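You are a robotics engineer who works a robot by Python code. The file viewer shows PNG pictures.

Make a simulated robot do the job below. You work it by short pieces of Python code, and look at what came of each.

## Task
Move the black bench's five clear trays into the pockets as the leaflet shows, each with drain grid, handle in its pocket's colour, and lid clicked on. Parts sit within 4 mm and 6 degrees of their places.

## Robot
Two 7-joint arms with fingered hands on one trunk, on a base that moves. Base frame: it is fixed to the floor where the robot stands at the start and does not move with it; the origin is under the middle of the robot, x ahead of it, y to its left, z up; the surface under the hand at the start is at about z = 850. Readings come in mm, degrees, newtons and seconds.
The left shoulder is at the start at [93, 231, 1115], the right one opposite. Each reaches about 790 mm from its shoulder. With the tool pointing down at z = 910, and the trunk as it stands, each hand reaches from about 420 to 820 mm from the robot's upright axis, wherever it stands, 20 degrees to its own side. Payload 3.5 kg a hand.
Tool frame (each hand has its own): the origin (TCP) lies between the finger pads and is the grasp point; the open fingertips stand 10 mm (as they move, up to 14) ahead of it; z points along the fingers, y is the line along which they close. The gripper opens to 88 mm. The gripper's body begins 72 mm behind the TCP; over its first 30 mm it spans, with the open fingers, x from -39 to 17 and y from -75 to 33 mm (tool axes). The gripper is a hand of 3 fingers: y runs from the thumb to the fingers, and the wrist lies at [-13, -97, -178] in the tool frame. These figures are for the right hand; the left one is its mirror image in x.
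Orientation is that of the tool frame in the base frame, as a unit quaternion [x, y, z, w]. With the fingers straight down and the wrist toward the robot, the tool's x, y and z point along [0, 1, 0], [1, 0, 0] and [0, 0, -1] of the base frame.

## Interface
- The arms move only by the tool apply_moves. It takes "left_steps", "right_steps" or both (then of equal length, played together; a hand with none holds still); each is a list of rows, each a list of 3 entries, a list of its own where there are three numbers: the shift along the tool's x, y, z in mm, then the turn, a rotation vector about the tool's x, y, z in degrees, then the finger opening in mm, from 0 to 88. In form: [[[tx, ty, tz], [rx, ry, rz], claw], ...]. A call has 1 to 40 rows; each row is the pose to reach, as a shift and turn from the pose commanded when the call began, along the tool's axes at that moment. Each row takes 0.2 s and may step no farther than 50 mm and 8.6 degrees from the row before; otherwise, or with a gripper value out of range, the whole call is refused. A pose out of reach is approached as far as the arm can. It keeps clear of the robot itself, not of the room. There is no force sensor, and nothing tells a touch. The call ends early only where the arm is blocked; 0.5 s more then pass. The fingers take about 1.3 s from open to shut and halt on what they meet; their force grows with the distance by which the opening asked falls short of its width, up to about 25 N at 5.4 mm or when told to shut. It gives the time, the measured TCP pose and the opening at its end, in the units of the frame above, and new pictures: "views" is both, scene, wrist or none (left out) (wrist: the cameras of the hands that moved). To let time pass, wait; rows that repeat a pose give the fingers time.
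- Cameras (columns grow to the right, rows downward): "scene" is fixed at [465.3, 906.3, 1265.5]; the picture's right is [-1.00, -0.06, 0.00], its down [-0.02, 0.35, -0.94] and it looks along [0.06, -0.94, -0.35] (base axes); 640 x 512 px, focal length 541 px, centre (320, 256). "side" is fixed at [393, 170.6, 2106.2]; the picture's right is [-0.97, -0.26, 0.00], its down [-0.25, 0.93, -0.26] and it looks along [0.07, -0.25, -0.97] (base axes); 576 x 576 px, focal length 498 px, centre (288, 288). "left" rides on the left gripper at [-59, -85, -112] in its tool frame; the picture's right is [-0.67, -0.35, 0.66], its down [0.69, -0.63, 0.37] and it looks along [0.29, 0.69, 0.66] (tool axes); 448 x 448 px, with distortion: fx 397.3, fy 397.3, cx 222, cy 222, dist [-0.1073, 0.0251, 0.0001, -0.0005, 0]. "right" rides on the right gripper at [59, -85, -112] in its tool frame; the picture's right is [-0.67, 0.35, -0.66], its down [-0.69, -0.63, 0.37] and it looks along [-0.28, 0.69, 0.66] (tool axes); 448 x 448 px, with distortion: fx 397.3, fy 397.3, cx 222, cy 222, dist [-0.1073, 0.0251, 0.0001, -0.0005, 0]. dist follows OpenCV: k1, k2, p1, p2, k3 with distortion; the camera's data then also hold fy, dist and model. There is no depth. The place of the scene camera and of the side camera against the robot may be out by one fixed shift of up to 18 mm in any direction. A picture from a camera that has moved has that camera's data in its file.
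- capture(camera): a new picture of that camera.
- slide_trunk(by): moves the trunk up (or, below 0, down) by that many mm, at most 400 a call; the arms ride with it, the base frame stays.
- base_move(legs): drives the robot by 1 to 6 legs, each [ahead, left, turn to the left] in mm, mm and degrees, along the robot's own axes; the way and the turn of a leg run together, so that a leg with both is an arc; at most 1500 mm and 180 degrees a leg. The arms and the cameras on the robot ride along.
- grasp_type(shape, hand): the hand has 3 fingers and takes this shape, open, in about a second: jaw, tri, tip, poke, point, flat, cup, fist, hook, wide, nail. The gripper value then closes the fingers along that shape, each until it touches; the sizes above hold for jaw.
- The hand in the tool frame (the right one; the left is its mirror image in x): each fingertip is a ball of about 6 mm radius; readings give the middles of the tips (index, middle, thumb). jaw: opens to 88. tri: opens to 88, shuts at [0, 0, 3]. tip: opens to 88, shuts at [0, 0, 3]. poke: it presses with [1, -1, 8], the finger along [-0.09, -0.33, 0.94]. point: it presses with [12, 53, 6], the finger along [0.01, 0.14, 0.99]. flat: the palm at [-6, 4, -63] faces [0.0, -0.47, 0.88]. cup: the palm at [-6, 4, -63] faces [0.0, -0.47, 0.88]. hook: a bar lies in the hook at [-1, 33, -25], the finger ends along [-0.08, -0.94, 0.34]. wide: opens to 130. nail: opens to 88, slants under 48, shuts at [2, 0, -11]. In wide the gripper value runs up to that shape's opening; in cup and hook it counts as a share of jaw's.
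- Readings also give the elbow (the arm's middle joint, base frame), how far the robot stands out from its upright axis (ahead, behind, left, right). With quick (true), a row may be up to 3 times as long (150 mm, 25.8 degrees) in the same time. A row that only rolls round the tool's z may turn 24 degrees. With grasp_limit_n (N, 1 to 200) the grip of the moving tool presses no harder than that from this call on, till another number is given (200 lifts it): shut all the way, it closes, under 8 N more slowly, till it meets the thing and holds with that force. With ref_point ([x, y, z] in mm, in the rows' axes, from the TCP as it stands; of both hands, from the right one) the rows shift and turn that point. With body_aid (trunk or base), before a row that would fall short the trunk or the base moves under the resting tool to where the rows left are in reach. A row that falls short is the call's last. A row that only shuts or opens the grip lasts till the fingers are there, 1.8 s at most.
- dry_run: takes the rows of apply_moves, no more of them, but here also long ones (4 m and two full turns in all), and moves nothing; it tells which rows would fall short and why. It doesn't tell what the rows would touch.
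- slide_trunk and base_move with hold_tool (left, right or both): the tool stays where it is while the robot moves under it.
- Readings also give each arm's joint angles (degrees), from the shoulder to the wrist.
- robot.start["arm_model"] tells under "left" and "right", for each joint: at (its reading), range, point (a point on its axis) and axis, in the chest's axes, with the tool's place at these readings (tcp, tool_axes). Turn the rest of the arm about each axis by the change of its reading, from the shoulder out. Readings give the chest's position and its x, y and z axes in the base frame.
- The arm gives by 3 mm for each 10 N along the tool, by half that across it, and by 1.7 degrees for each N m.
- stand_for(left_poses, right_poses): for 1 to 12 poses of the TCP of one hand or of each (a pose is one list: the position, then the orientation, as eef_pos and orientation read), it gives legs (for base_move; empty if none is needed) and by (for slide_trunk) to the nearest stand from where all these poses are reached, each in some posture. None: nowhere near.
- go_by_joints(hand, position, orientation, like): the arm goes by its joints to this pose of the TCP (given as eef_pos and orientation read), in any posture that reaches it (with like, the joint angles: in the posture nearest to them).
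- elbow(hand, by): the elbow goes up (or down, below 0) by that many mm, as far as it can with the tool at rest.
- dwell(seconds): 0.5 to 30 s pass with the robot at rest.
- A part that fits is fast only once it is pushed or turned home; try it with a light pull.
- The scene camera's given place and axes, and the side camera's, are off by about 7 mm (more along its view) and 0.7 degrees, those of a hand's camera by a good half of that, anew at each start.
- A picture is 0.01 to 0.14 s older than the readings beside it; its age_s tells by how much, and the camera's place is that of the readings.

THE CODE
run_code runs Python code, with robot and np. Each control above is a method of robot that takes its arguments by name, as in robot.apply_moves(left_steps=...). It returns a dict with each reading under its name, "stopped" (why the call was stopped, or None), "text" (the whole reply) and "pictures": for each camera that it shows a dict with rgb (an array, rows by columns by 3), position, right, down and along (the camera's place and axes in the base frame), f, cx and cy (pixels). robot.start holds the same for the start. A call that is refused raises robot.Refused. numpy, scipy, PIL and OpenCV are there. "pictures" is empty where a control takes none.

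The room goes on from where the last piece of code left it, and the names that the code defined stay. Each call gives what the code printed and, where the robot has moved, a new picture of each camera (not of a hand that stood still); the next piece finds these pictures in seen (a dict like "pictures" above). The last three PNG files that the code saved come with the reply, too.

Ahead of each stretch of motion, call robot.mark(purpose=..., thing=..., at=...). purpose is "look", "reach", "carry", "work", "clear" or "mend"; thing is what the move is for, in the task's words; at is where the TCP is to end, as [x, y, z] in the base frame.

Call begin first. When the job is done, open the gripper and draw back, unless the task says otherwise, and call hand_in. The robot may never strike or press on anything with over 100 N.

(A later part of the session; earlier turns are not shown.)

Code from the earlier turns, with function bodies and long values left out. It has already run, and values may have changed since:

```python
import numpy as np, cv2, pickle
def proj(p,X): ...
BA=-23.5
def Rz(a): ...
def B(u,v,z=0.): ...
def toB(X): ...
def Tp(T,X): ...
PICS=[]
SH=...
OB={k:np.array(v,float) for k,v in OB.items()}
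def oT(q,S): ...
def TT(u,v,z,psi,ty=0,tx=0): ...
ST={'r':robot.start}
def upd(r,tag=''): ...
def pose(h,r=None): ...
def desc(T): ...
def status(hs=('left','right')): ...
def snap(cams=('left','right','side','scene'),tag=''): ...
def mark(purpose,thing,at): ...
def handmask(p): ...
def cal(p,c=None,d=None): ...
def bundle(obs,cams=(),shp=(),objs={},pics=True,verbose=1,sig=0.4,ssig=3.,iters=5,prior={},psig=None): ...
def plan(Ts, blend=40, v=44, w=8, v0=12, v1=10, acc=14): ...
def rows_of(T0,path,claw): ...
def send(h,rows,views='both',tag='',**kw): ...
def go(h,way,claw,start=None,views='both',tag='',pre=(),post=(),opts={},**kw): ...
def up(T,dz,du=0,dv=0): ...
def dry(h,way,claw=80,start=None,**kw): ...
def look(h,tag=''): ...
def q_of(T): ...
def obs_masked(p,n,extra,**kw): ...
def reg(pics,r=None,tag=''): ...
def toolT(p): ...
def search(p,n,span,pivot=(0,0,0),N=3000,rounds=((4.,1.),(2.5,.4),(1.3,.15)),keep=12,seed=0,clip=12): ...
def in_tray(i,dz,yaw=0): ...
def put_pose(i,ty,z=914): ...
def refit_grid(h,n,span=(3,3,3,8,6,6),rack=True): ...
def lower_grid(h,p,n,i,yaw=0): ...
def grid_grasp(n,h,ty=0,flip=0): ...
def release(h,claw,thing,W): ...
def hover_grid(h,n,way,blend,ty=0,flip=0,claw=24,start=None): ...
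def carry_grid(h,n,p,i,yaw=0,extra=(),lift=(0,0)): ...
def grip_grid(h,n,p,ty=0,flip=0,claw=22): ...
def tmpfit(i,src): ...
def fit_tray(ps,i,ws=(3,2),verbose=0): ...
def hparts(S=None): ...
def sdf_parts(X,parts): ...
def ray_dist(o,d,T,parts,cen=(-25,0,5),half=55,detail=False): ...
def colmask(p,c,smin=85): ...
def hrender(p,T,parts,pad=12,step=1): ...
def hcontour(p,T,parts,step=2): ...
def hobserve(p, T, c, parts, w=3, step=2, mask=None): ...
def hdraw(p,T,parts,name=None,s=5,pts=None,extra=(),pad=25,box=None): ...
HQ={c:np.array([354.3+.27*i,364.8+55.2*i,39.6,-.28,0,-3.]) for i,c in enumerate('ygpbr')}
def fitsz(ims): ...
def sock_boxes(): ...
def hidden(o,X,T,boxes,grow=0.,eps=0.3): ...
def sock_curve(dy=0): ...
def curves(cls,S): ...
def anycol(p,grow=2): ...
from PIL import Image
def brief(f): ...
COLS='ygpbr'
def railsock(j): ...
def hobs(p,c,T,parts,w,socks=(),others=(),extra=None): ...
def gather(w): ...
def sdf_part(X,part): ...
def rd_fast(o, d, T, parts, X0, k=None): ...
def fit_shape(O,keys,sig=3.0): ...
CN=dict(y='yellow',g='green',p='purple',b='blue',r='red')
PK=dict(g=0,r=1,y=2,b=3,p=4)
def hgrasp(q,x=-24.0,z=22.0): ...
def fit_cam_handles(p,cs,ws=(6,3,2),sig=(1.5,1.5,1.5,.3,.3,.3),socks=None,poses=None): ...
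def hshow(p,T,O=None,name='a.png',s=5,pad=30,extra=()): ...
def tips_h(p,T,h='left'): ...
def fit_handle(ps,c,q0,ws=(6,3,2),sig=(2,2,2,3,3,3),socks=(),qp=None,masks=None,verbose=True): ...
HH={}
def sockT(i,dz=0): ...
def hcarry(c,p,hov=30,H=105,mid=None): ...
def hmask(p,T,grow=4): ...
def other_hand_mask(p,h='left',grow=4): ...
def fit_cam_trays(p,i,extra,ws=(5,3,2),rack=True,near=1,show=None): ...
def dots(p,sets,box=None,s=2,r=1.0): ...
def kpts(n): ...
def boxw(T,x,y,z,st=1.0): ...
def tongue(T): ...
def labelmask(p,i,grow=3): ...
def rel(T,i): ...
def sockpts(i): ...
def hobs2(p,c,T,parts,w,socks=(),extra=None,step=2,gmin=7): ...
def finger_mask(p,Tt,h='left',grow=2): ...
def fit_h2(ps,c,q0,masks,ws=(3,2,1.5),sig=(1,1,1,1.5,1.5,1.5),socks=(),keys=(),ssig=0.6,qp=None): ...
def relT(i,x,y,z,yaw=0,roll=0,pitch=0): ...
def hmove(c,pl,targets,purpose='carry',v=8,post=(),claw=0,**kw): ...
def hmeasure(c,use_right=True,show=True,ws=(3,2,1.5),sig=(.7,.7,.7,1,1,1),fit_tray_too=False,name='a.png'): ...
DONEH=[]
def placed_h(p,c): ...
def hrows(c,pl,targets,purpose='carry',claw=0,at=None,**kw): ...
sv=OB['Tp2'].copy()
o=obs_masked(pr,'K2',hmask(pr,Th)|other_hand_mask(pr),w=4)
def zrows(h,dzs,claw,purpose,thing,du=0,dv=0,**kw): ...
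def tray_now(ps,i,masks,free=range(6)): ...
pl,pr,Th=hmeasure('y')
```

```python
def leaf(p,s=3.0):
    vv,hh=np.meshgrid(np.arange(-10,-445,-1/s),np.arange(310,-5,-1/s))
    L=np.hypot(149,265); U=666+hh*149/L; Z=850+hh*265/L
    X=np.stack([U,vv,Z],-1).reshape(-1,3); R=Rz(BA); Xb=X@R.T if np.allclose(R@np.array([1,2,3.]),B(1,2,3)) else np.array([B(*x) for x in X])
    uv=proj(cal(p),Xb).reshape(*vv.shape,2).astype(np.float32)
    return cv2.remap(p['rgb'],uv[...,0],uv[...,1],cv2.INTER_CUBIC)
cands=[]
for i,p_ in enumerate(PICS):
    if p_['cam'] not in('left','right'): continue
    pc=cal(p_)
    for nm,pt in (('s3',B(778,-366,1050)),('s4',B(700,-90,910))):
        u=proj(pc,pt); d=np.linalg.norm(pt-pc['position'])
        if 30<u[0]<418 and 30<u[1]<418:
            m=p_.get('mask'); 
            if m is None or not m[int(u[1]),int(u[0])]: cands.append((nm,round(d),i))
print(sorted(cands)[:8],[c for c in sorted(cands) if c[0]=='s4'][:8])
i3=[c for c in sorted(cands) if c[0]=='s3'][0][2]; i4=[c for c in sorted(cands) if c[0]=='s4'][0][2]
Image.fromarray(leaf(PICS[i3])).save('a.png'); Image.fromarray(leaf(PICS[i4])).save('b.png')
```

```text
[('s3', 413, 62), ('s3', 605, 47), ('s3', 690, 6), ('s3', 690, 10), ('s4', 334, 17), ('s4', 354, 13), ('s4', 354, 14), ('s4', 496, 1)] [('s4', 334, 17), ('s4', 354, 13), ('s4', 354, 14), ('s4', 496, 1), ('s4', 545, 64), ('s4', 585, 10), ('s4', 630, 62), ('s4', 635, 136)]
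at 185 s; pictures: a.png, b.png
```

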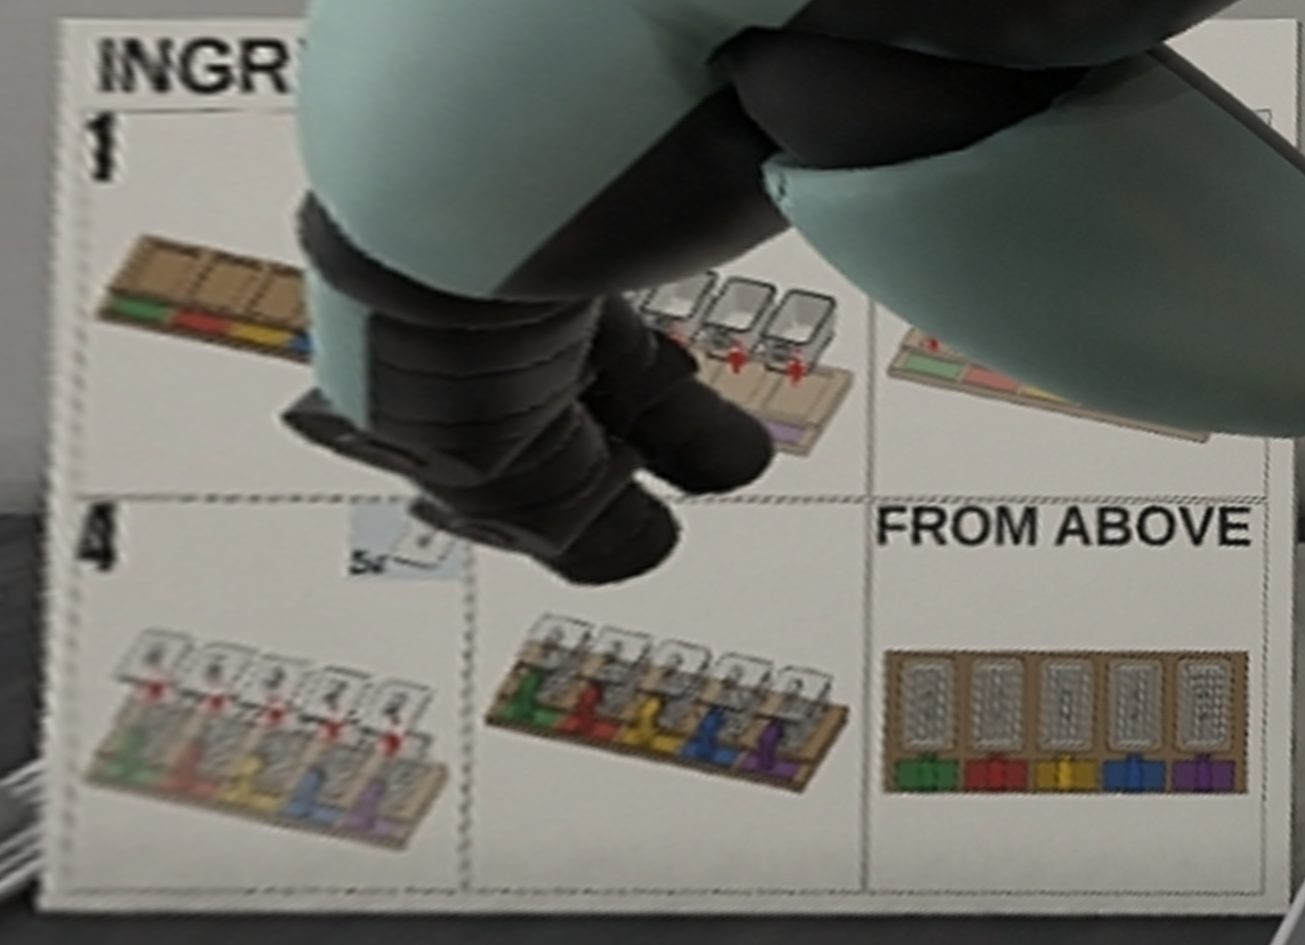

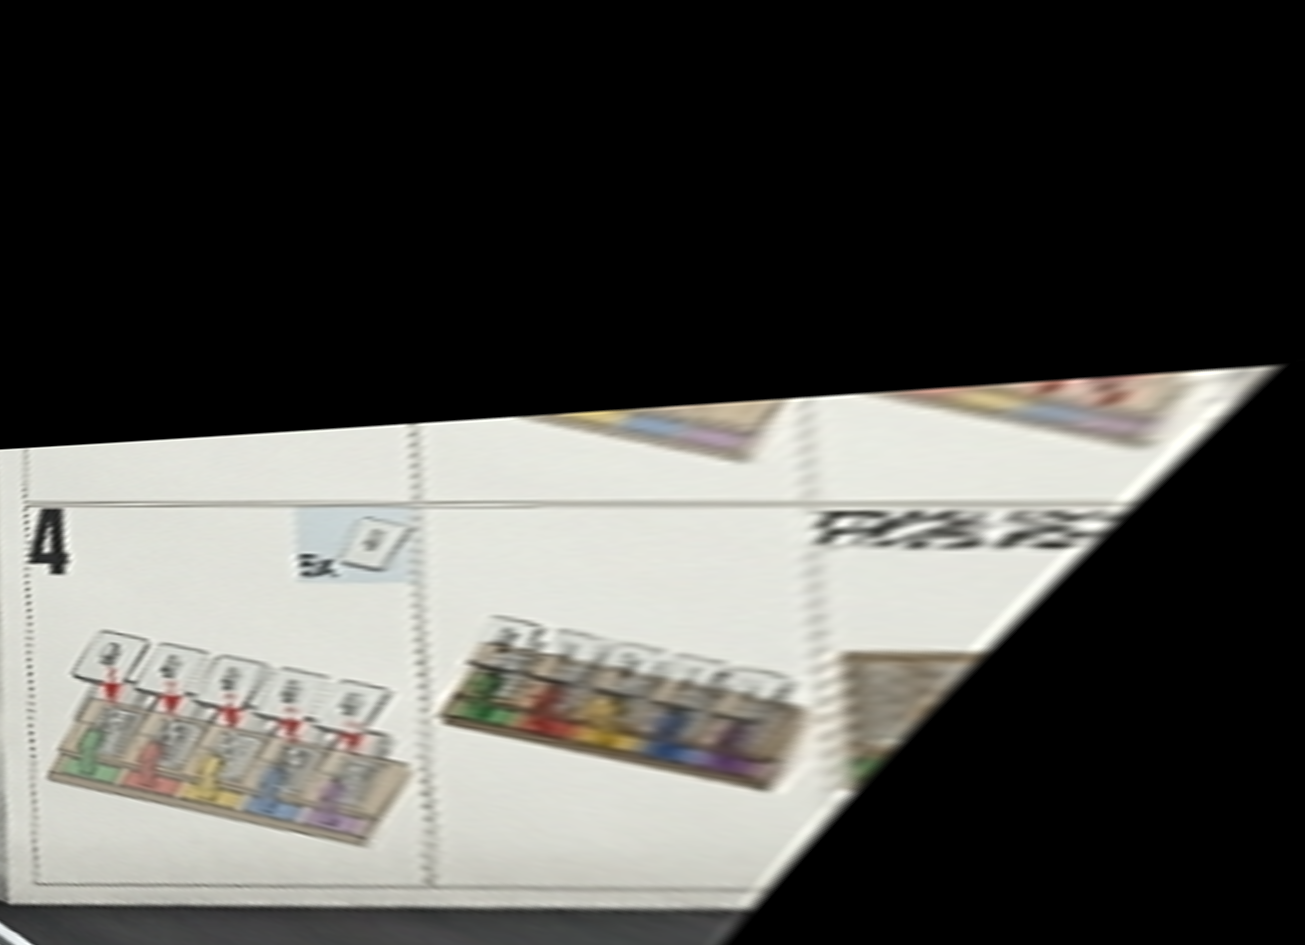

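```python
OB['Tp2'][[0,1,3]]=OB['K2'][[0,1,3]]*0.6+OB['Tp2'][[0,1,3]]*0.4
rimP=toB(Tp(oT(OB['Tp2'],SH),np.array([[SH['ta'],8,SH['tH']+1.6]]))[0]); print(rimP, ST['r']['right_fingertips'])
W=TT(rimP[0],rimP[1],rimP[2]+9+2.5,90)
r=dry('right',[up(W,30),W],21.4,blend=25)
if 'every row' in r['text']:
    mark('reach','yellow tray',W[:3,3])
    go('right',[up(W,30),W],22,start=toolT(pr),blend=25,v=30,v1=5,tag='steady')
    p=ST['pics']['right']
    fit_cam_trays(p,2,np.zeros((448,448),bool),rack=False)
    X=np.array(ST['r']['right_fingertips'],float); 
    if abs(X).max()>200: X=Tp(np.linalg.inv(pose('right')),X)
    print('tips in tray',np.round(Tp(np.linalg.inv(oT(OB['Tp2'],SH))@toolT(p),X),1))
    Image.fromarray(dots(p,[(kpts('K2')[:56],(0,255,0)),(kpts('K1')[:56],(0,255,0))],s=2)).save('a.png')
```

```text
[433.78032383  15.18317208 938.94935737] [[5.4, 17.2, 4.3], [-10.3, 16.7, 3.9], [-0.5, -18.6, 2.7]]
dry 7 rows: every row is in reach
8 rows; end uvz [431.2  16.7 951. ] psi 89.60 zaxis [ 0.002  0.002 -1.   ] gap 21.4 | err [-2.6  1.5  0.6] 0.43 deg q [ 54.  15. -30.  67.  98. -98. -25.]
right d [ 0.48  0.28  0.78 -0.09 -0.1  -0.02] n 76
tips in tray [[65.8 26.8 79.2]
 [81.5 26.3 79.6]
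 [71.6 -9.  80.8]]
at 187 s; pictures: scene, right, side, a.png
```

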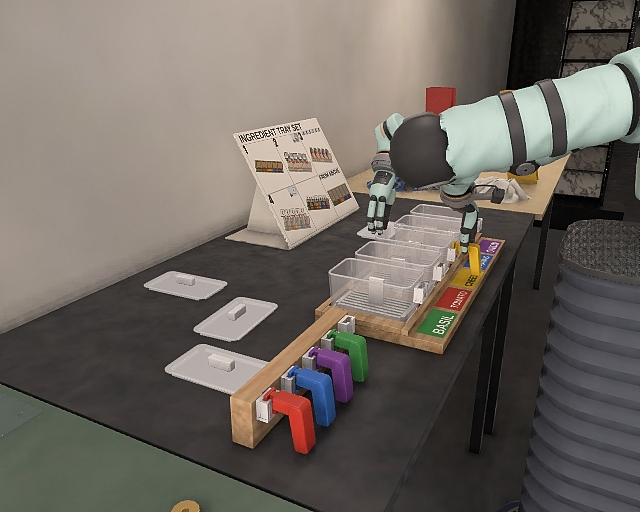

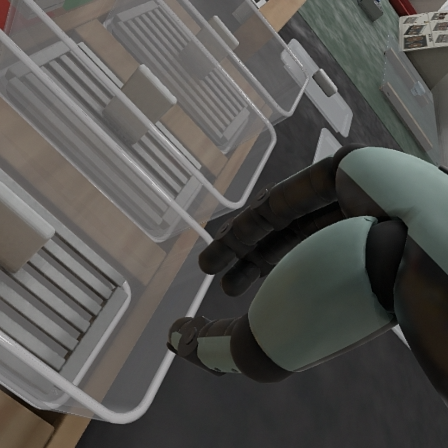

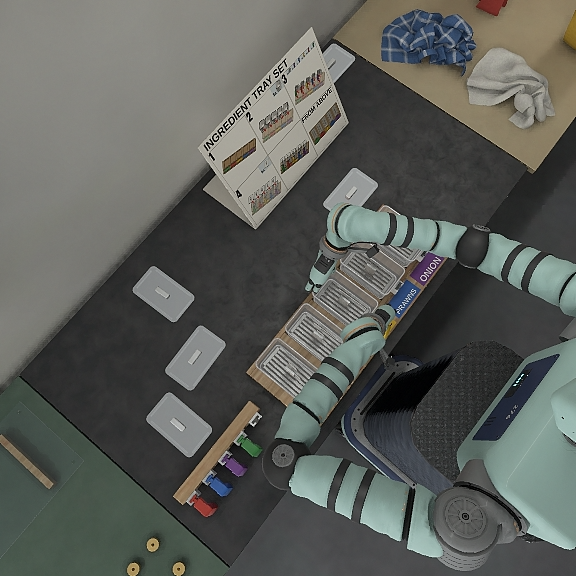

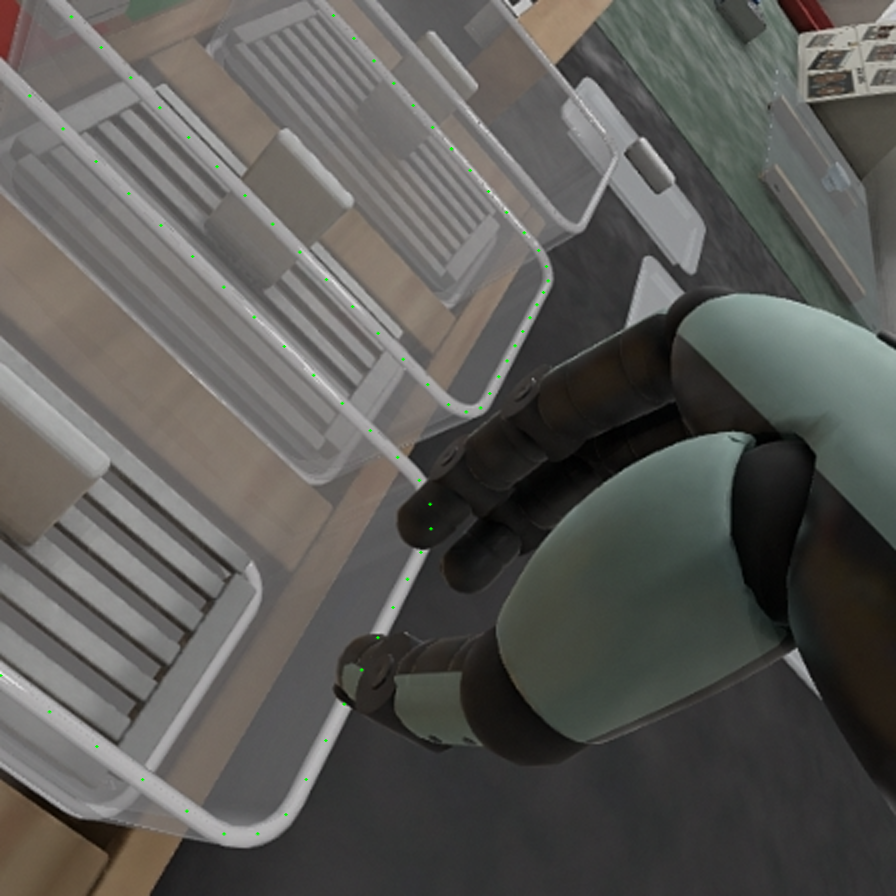

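```python
TR=pose('right'); TL=pose('left')
rr=rows_of(TR,[up(TR,-3.3,0.8)]*5,22); rl=rows_of(TL,[up(TL,d) for d in (-1.5,-3.5,-7,-10,-10)],0)
mark('work','yellow handle',up(TL,-10)[:3,3])
r=robot.apply_moves(left_steps=rl,right_steps=rr,views='both',grasp_limit_n=18); upd(r)
def take(r,tag):
    ST['pics']=reg(r['pictures'],ST['r'],tag)
    for k,p_ in ST['pics'].items():
        if k in('left','right'): p_['mask']=handmask(p_)
take(r,'firm press'); status()
pl,_,Th=hmeasure('y',use_right=False); pr=ST['pics']['right']; fit_cam_trays(pr,1,np.zeros((448,448),bool),rack=False,near=0); tray_now([pr,pl],2,[np.zeros((448,448),bool),hmask(pl,Th)])
```

```text
t 188.5 stand [-84.8  45.2  -2.9] chest [-70.2, 81.4, 1248.4] trunk [-325.0, 130.0]
left uvz [256.9   6.4 926.7] psi -88.08 zaxis [-0.033  0.017 -0.999] gap 15.1 q [68.0, 38.5, -82.2, 110.5, 82.9, -50.4, 15.0] elbow [ 243.  376. 1170.]
right uvz [432.5  16.4 949.4] psi 89.60 zaxis [ 0.002  0.002 -1.   ] gap 21.4 q [54.3, 14.3, -29.8, 65.8, 98.1, -97.5, -25.2] elbow [ 196. -220. 1086.]
left d [ 0.49 -0.13 -0.96  0.   -0.03 -0.11] n 44
pred  [ 0.06  0.33 -2.55  0.19 -1.02 -1.32]
handle [279.97   7.76  55.91  -0.05  -1.87  -3.95] sd [0.13 0.42 0.64 0.39 0.38 0.28] n [99] med 0.16 {}
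left  [-0.1   0.15 -1.67  0.05 -1.86 -3.95]
right d [-0.1   0.42  0.29  0.02  0.03  0.09] n 63
tray moved by [-0.02  0.04 -0.62 -0.07  0.06  0.09]
at 188 s; pictures: scene, left, side, a.png
```

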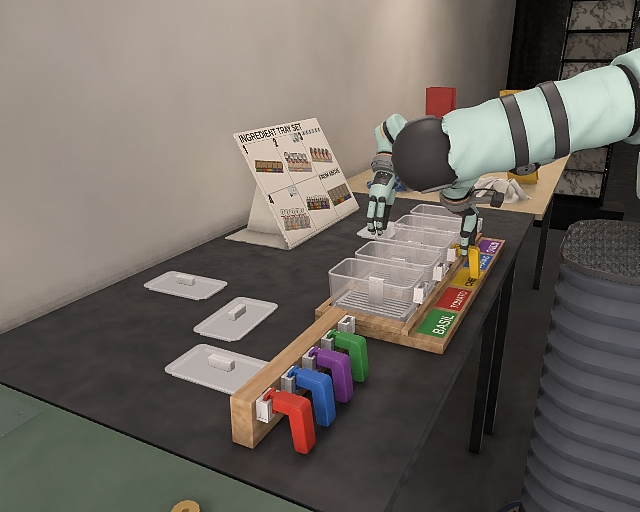

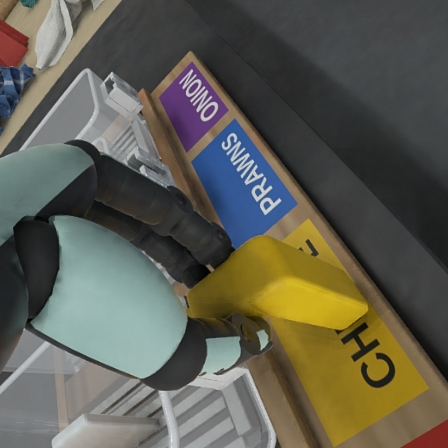

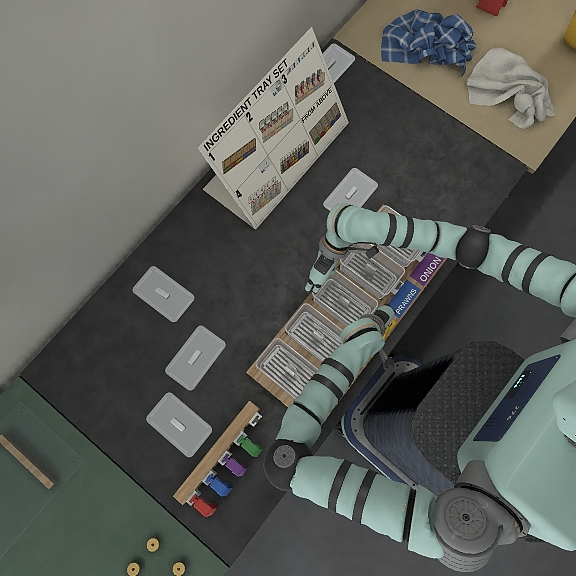

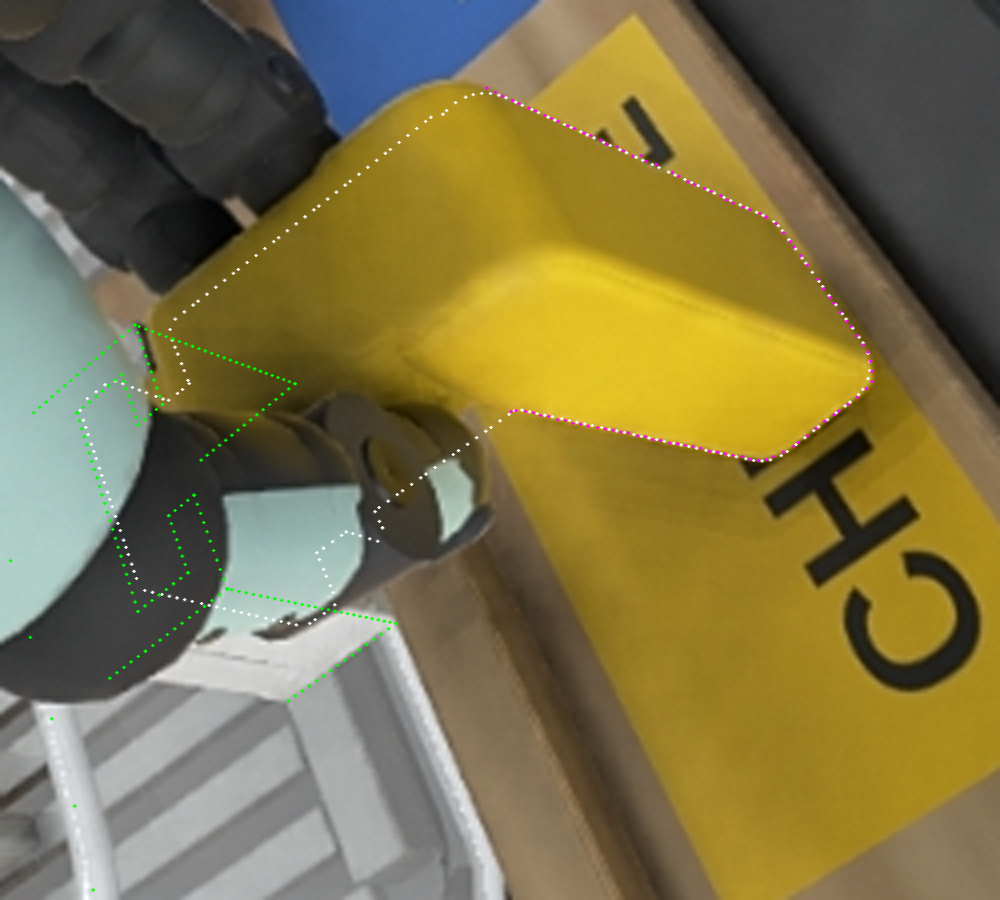

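```python
zrows('left',[5,10.5],0,'work','yellow handle')
def thumb_only(p):
    m=p['mask'].copy(); yy,xx=np.mgrid[:448,:448]
    m&=(xx<188)|(yy>314)&(xx<285); return m
pl=ST['pics']['left']; m0=pl['mask']; pr=look('right')
Th=toolT(pl)@HH['y']; fit_cam_trays(pl,2,hmask(pl,Th)); pl['mask']=thumb_only(pl)
q,O,_=fit_h2([pl],'y',q_of(toolT(pl)@HH['y']),[None],ws=(8,4,2),sig=(1,1,1,1.5,1.5,1.5)); pl['mask']=m0; Th=oT(q,SH); HH['y']=np.linalg.inv(toolT(pl))@Th; print(np.round(rel(Th,2),2))
fit_cam_trays(pr,1,np.zeros((448,448),bool),rack=False,near=0); tray_now([pr,pl],2,[np.zeros((448,448),bool),hmask(pl,Th)])
Image.fromarray(dots(pl,[(hcontour(pl,Th,hparts(),2)[0],(255,255,255)),(O[0]['q'],(255,0,255)),(sockpts(2),(0,255,0))],box=(150,215,400,440),s=4)).save('a.png')
```

```text
uvz [256.8   6.3 933. ] psi -88.08 zaxis [-0.033  0.019 -0.999] gap 14.7 None
left d [-0.73  0.57 -0.08 -0.06 -0.03 -0.01] n 50
handle [280.34   8.64  62.79  -0.04   2.02  -0.32] sd [0.14 0.55 0.58 0.51 0.37 0.28] n [147] med 0.45 {}
[ 0.27  1.04  5.21  0.12  2.02 -0.32]
right d [ 0.1   0.47  0.04 -0.05 -0.01  0.07] n 70
tray moved by [-0.24 -0.78  0.18 -0.22 -0.02  0.09]
at 189 s; pictures: scene, left, side, a.png
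```

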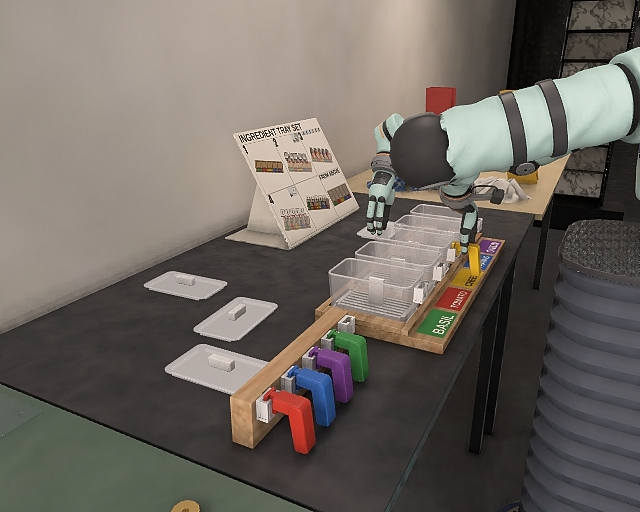

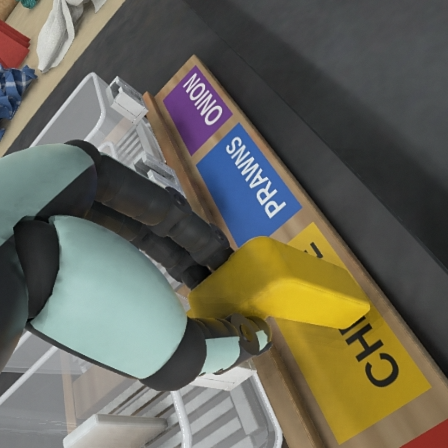

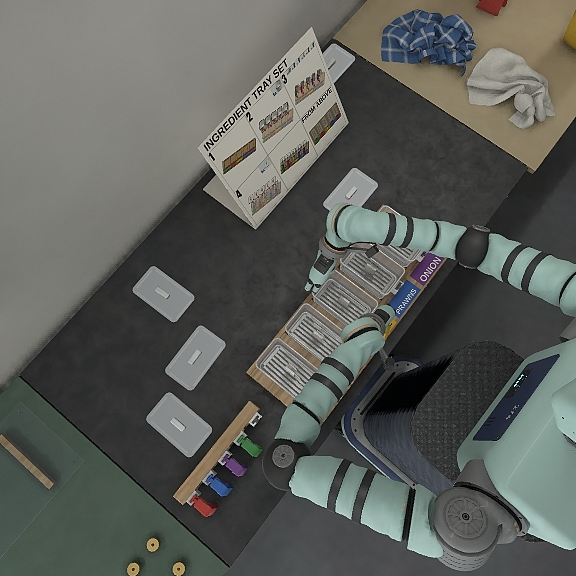

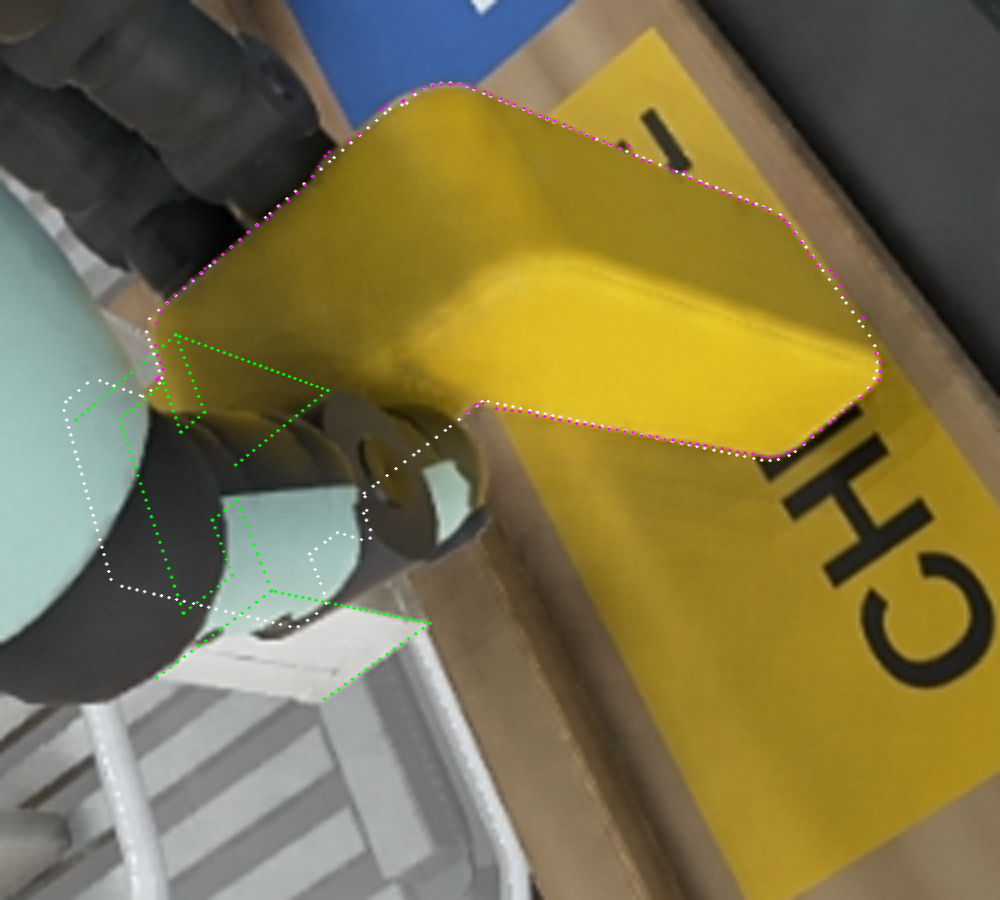

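```python
TR=pose('right'); TL=pose('left'); WR=TT(362,-5,1000,90)
pr_path=plan([TR,up(TR,30),WR],blend=25,v=30,v0=6)
lp=[up(TL,-2.5),up(TL,-4.5),up(TL,-4.5)]; lc=[0,0,36]
n=max(len(pr_path),len(lp)); print(len(pr_path))
# right starts at once; left seats the handle and opens, then rises
lp2=plan([lp[-1],up(lp[-1],35)],v=20,v0=8,v1=14)
rl=rows_of(TL,lp+lp2,lc+[36]*len(lp2)); rr=rows_of(TR,pr_path,22)
n=max(len(rl),len(rr)); print(len(rl),len(rr))
G=hgrasp(HQ['r']); way=[up(lp[-1],58),up(G,72),up(G,26)]
path=plan([lp[-1]]+way,blend=[30,35],v=44,v0=8,v1=8)
rl=rows_of(TL,lp+path,lc+[36]*len(path)); rr=rr+[rr[-1]]*(len(rl)-len(rr))
r=robot.dry_run(left_steps=rl,right_steps=rr); print(len(rl),r['text'][:400])
```

```text
5
6 5
21 every row is in reach
left fingertips at the last pose, as now bent (base frame): [[528.0, 394.0, 932.0], [540.0, 387.0, 932.0], [544.0, 419.0, 934.0]]
right fingertips at the last pose, as now bent (base frame): [[333.0, -130.0, 994.0], [346.0, -136.0, 994.0], [324.0, -164.0, 994.0]]
at 189 s; pictures: scene, side
```

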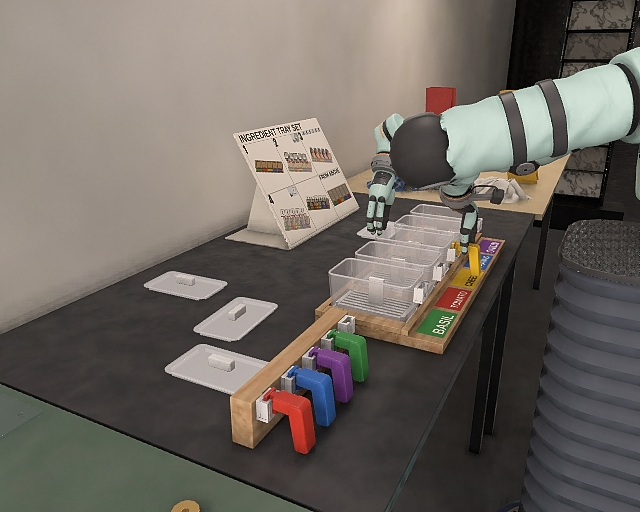

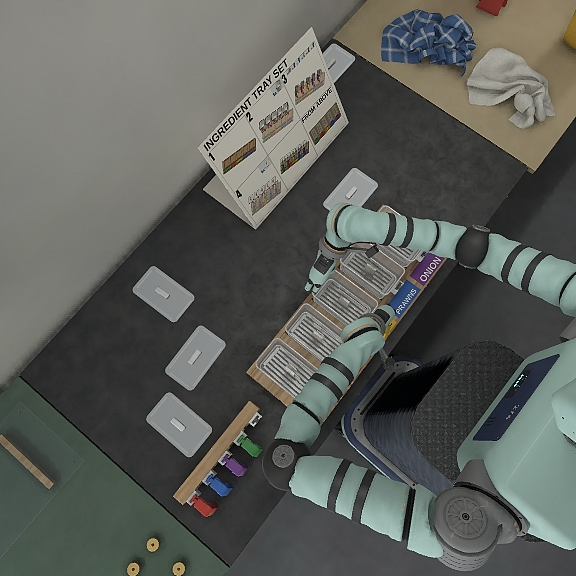

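```python
zrows('left',[-2.5,-4.5],0,'work','yellow handle',views=None)
TR=pose('right'); TL=pose('left')
rr=rows_of(TR,plan([TR,up(TR,30),WR],blend=25,v=30,v0=6),22); rl=rows_of(TL,[TL,up(TL,5),up(TL,17),up(TL,32),up(TL,44)],36)
mark('clear','yellow handle',up(TL,44)[:3,3])
r=robot.apply_moves(left_steps=rl,right_steps=rr,views='both',grasp_limit_n=10); upd(r); take(r,'yellow released'); DONEH.append('y')
p_rel=ST['pics']['left']
G=hgrasp(HQ['r'])
def hreach(c,pre=()):
    G=hgrasp(HQ[c]); way=list(pre)+[up(G,72),up(G,26)]
    r=dry('left',way+[G],36,blend=[30]*len(pre)+[35,0])
    if 'every row' not in r['text']: return None
    mark('reach',CN[c]+' handle',G[:3,3]); go('left',way,36,blend=[30]*len(pre)+[35],v=44,v1=8,tag='over '+c)
    p=ST['pics']['left']; j=COLS.index(c); cs=[k for k in COLS[max(0,j-1):j+2] if k not in DONEH]
    O=fit_cam_handles(p,cs); hshow(p,oT(HQ[c],SH),O,pad=50,s=3.5); tips_h(p,oT(HQ[c],SH)); return p
p=hreach('r'); status()
Image.fromarray(p_rel['rgb']).resize((896,896),Image.LANCZOS).save('b.png')
```

```text
uvz [256.    6.6 928.9] psi -88.20 zaxis [-0.033  0.021 -0.999] gap 15.4 None
dry 18 rows: every row is in reach
17 rows; end uvz [332.  584.5 934.1] psi -91.32 zaxis [-0.002 -0.    -1.   ] gap 35.0 | err [ 2.3 -1.  -2.3] 0.22 deg q [  36.   72.  -39.   43.  157. -115.  -80.]
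cam d [ 0.56 -1.45  0.17 -0.34 -0.03 -0.  ] n [98, 146] med 0.16
TCP in handle [-21.1  -0.9  45.9] tips [[-26.0, -25.0, 42.1], [-12.8, -25.3, 42.7], [-21.2, 23.9, 42.8]] gap 35.0
t 195.9 stand [-84.8  45.2  -2.9] chest [-69.1, 82.5, 1249.3] trunk [-325.0, 130.0]
left uvz [332.  584.5 934.1] psi -91.32 zaxis [-0.002 -0.    -1.   ] gap 35.0 q [36.5, 71.8, -39.0, 42.6, 156.8, -114.7, -80.0] elbow [ 100.  543. 1181.]
right uvz [362.4  -3.9 997.9] psi 90.07 zaxis [-0.001 -0.004 -1.   ] gap 20.5 q [47.9, 24.5, -31.2, 93.6, 105.5, -104.8, -5.8] elbow [ 175. -281. 1074.]
at 196 s; pictures: scene, right, left, side, a.png, b.png
```

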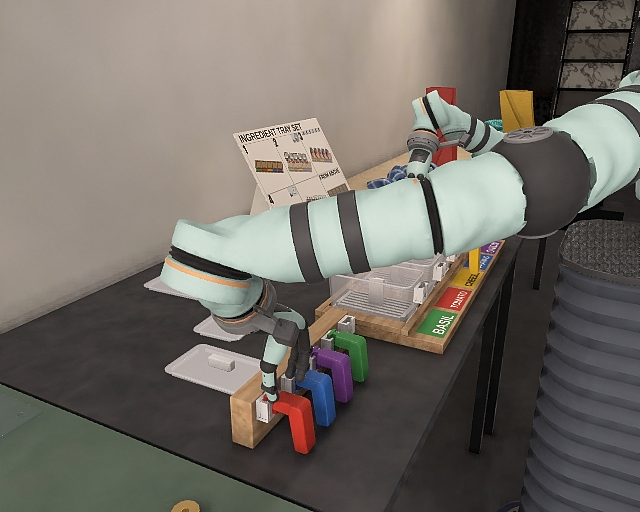

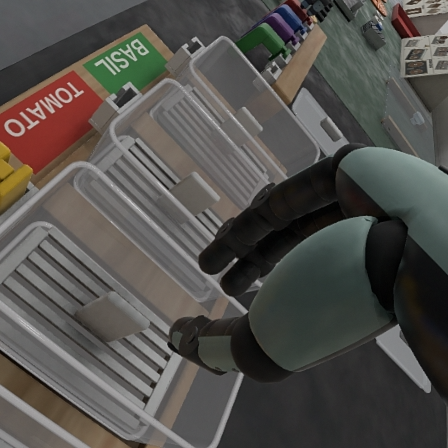

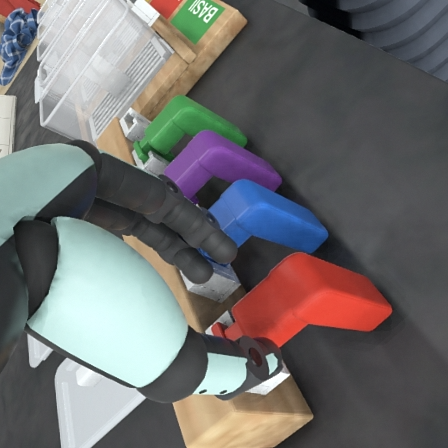

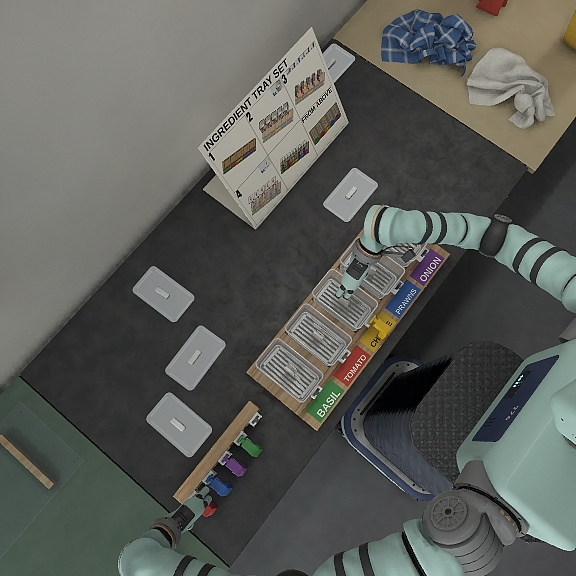

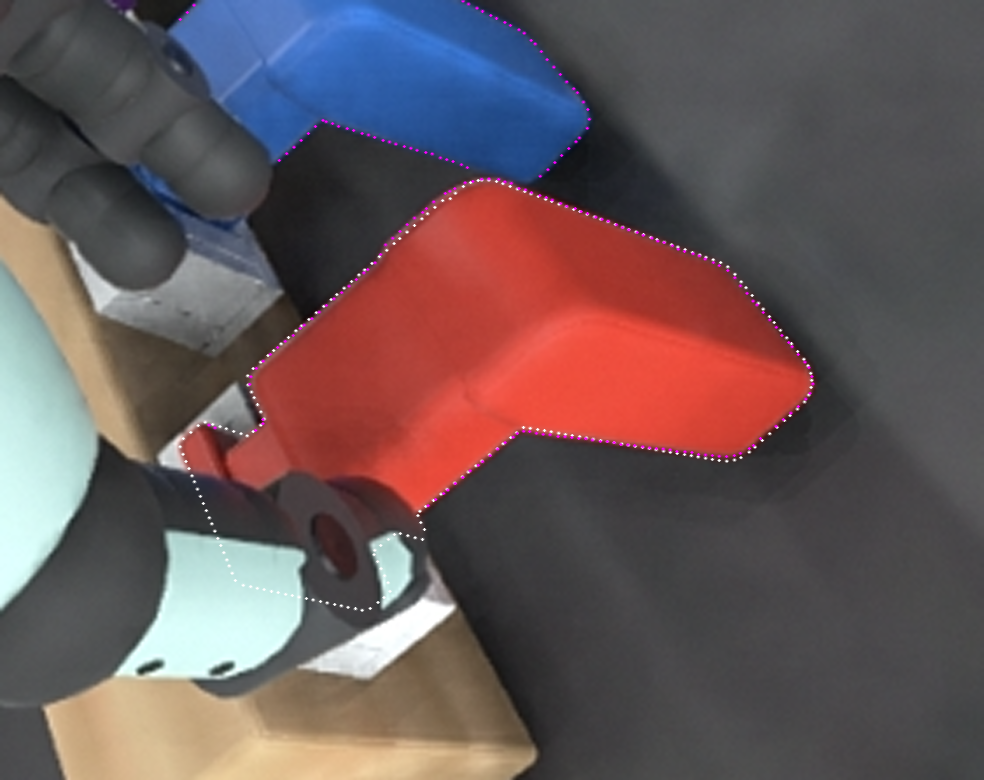

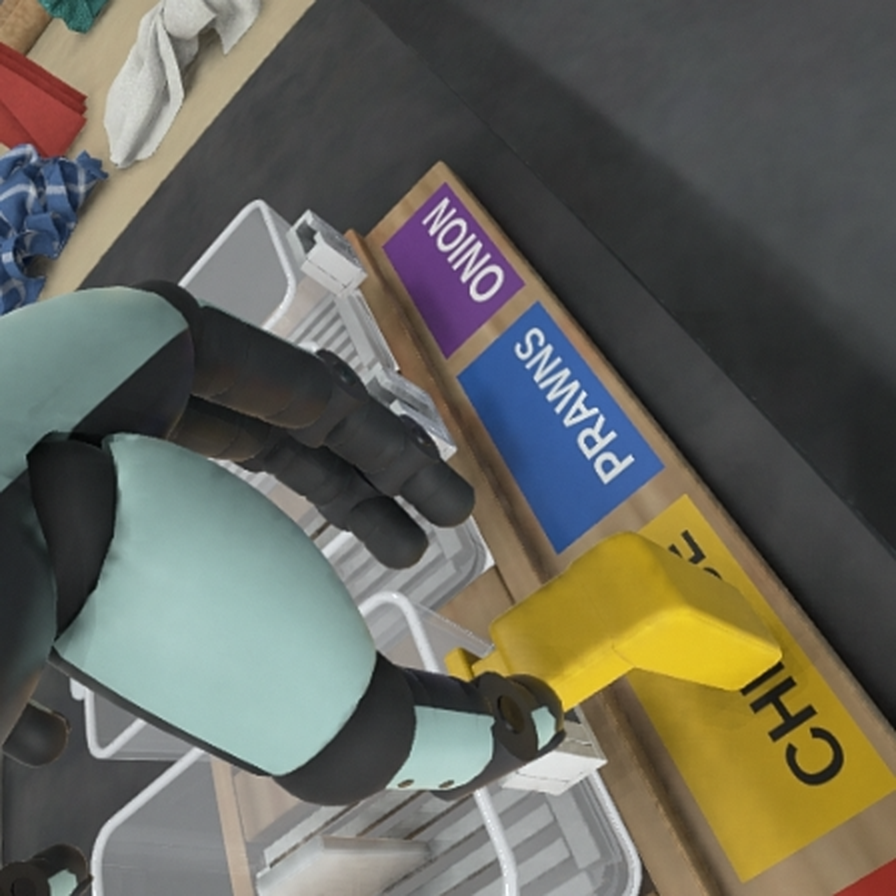

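```python
def check_handle(p_,c):
    i=PK[c]; T=relT(i,0.3,0,0,pitch=-2); fit_cam_trays(p_,i,hmask(p_,T))
    q,O,_=fit_h2([p_],c,q_of(T),[None],ws=(5,3,2),sig=(1,.7,1.5,1.5,1,2),socks=[sockT(i)]); print(c,'seat',np.round(rel(oT(q,SH),i),2)); return oT(q,SH)
check_handle(p_rel,'y')
def hgrip(c,p):
    G=hgrasp(HQ[c],x=-23.6,z=22.0)
    mark('reach',CN[c]+' handle',G[:3,3])
    go('left',[G],35,start=toolT(p),v=14,v0=8,v1=6,post=[0,0,0],opts=dict(grasp_limit_n=10),tag=c+' gripped')
    p=ST['pics']['left']; j=COLS.index(c); cs=[k for k in COLS[max(0,j-2):j+2] if k not in DONEH and k!=c]
    if cs: fit_cam_handles(p,cs,sig=(.7,.7,.7,.15,.15,.15))
    q,O=fit_handle([p],c,HQ[c],socks=[railsock(j)],sig=(.7,.7,1.5,2,2,2)); tips_h(p,oT(q,SH))
    HH[c]=np.linalg.inv(toolT(p))@oT(q,SH); hshow(p,oT(q,SH),O,pad=30,s=4); return p
p=hgrip('r',p)
```

```text
left d [ 1.23  0.01 -0.35 -0.04 -0.03 -0.05] n 60
handle [279.47   8.26  66.52  -2.01   2.53  -0.87] sd [0.28 0.47 1.04 0.4  0.56 0.5 ] n [95] med 0.52 {}
y seat [-0.6   0.65  8.94 -1.84  2.53 -0.87]
6 rows; end uvz [330.  585.5 909.8] psi -91.32 zaxis [-0.002 -0.    -1.   ] gap 18.0 | err [-0.   0.  -0.6] 0.22 deg q [  35.   67.  -32.   38.  150. -117.  -81.]
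cam d [ 0.5  -0.04  1.23  0.16 -0.28  0.19] n [76, 107] med 0.14
handle [354.39 585.81  40.89   0.54  -0.42  -1.57] sd [0.11 0.47 0.43 0.43 0.23 0.17] n [123] med 0.58
TCP in handle [-23.3  -0.9  19.8] tips [[-28.6, -15.8, 16.0], [-14.4, -16.1, 16.2], [-22.4, 14.1, 17.5]] gap 18.0
at 198 s; pictures: scene, left, side, a.png
```

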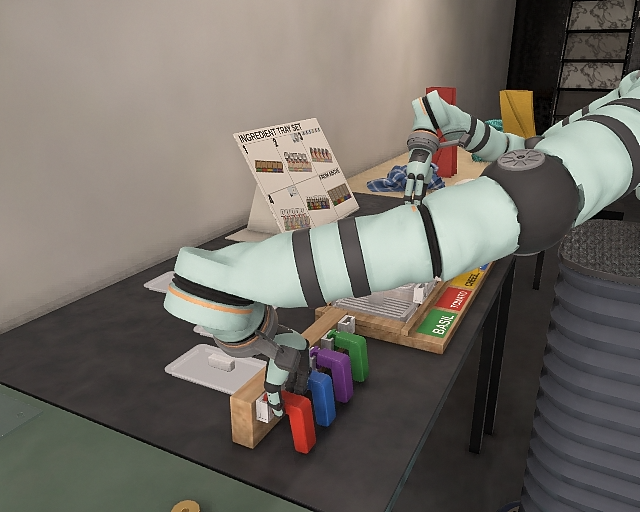

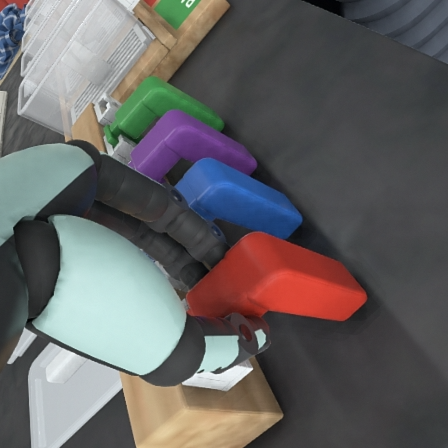

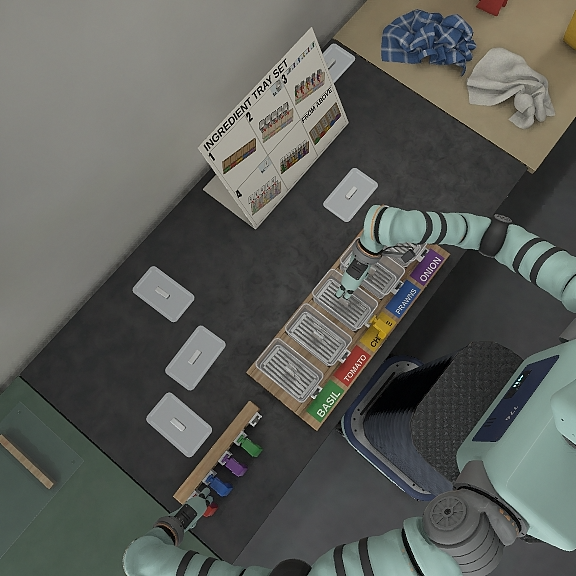

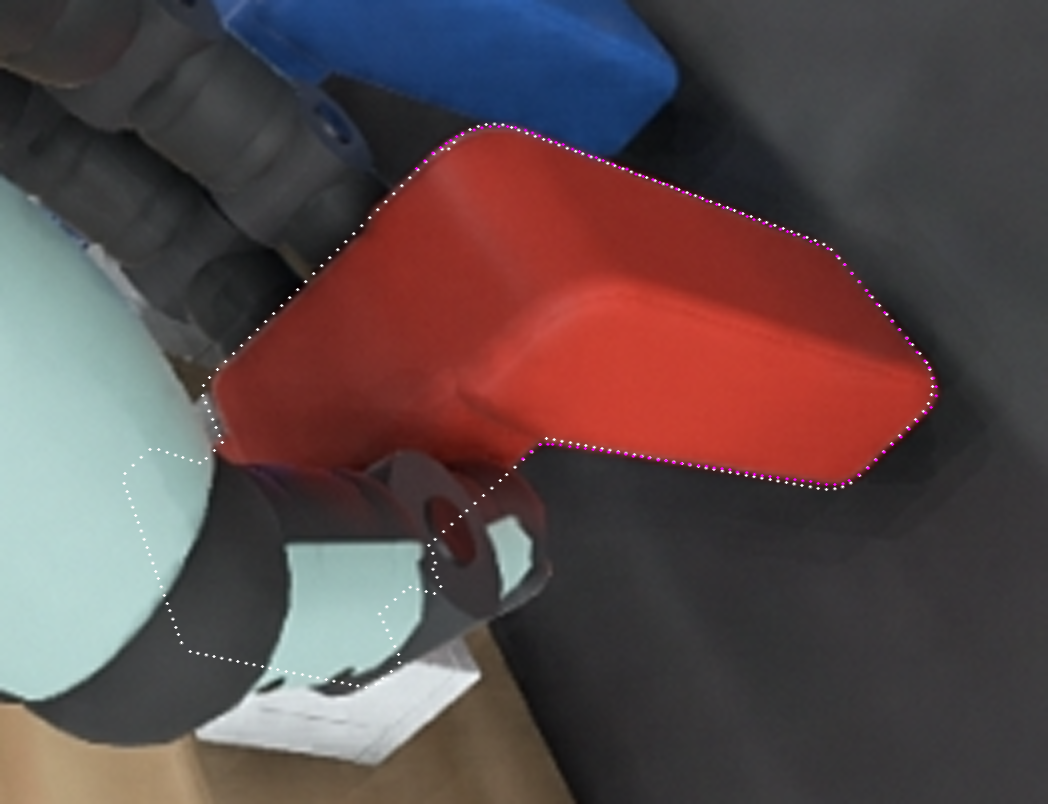

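```python
pL=p
ps=snap(('right','scene','side'),'check yellow'); pr=ps['right']; pr['mask']=handmask(pr)
fit_cam_trays(pr,2,hmask(pr,relT(2,0,0,4),8))
T0_=relT(2,.3,0,0,pitch=-2); T9=relT(2,-.6,.65,8.94,-1.84,2.53,-.87)
a=dots(pr,[(sockpts(2),(0,255,0)),(tongue(T0_),(0,255,255)),(tongue(T9),(255,0,255))],box=(0,130,70,230),s=9,r=1.2)
b=dots(p_rel,[(sockpts(2),(0,255,0)),(hcontour(p_rel,T0_,hparts(),2)[0],(0,255,255)),(hcontour(p_rel,T9,hparts(),2)[0],(255,0,255))],box=(200,240,410,420),s=5,r=1.2)
Image.fromarray(fitsz([a,b])).save('a.png')
```

```text
right d [ 0.08  0.85  0.03 -0.04  0.   -0.06] n 120
at 198 s; pictures: a.png
```

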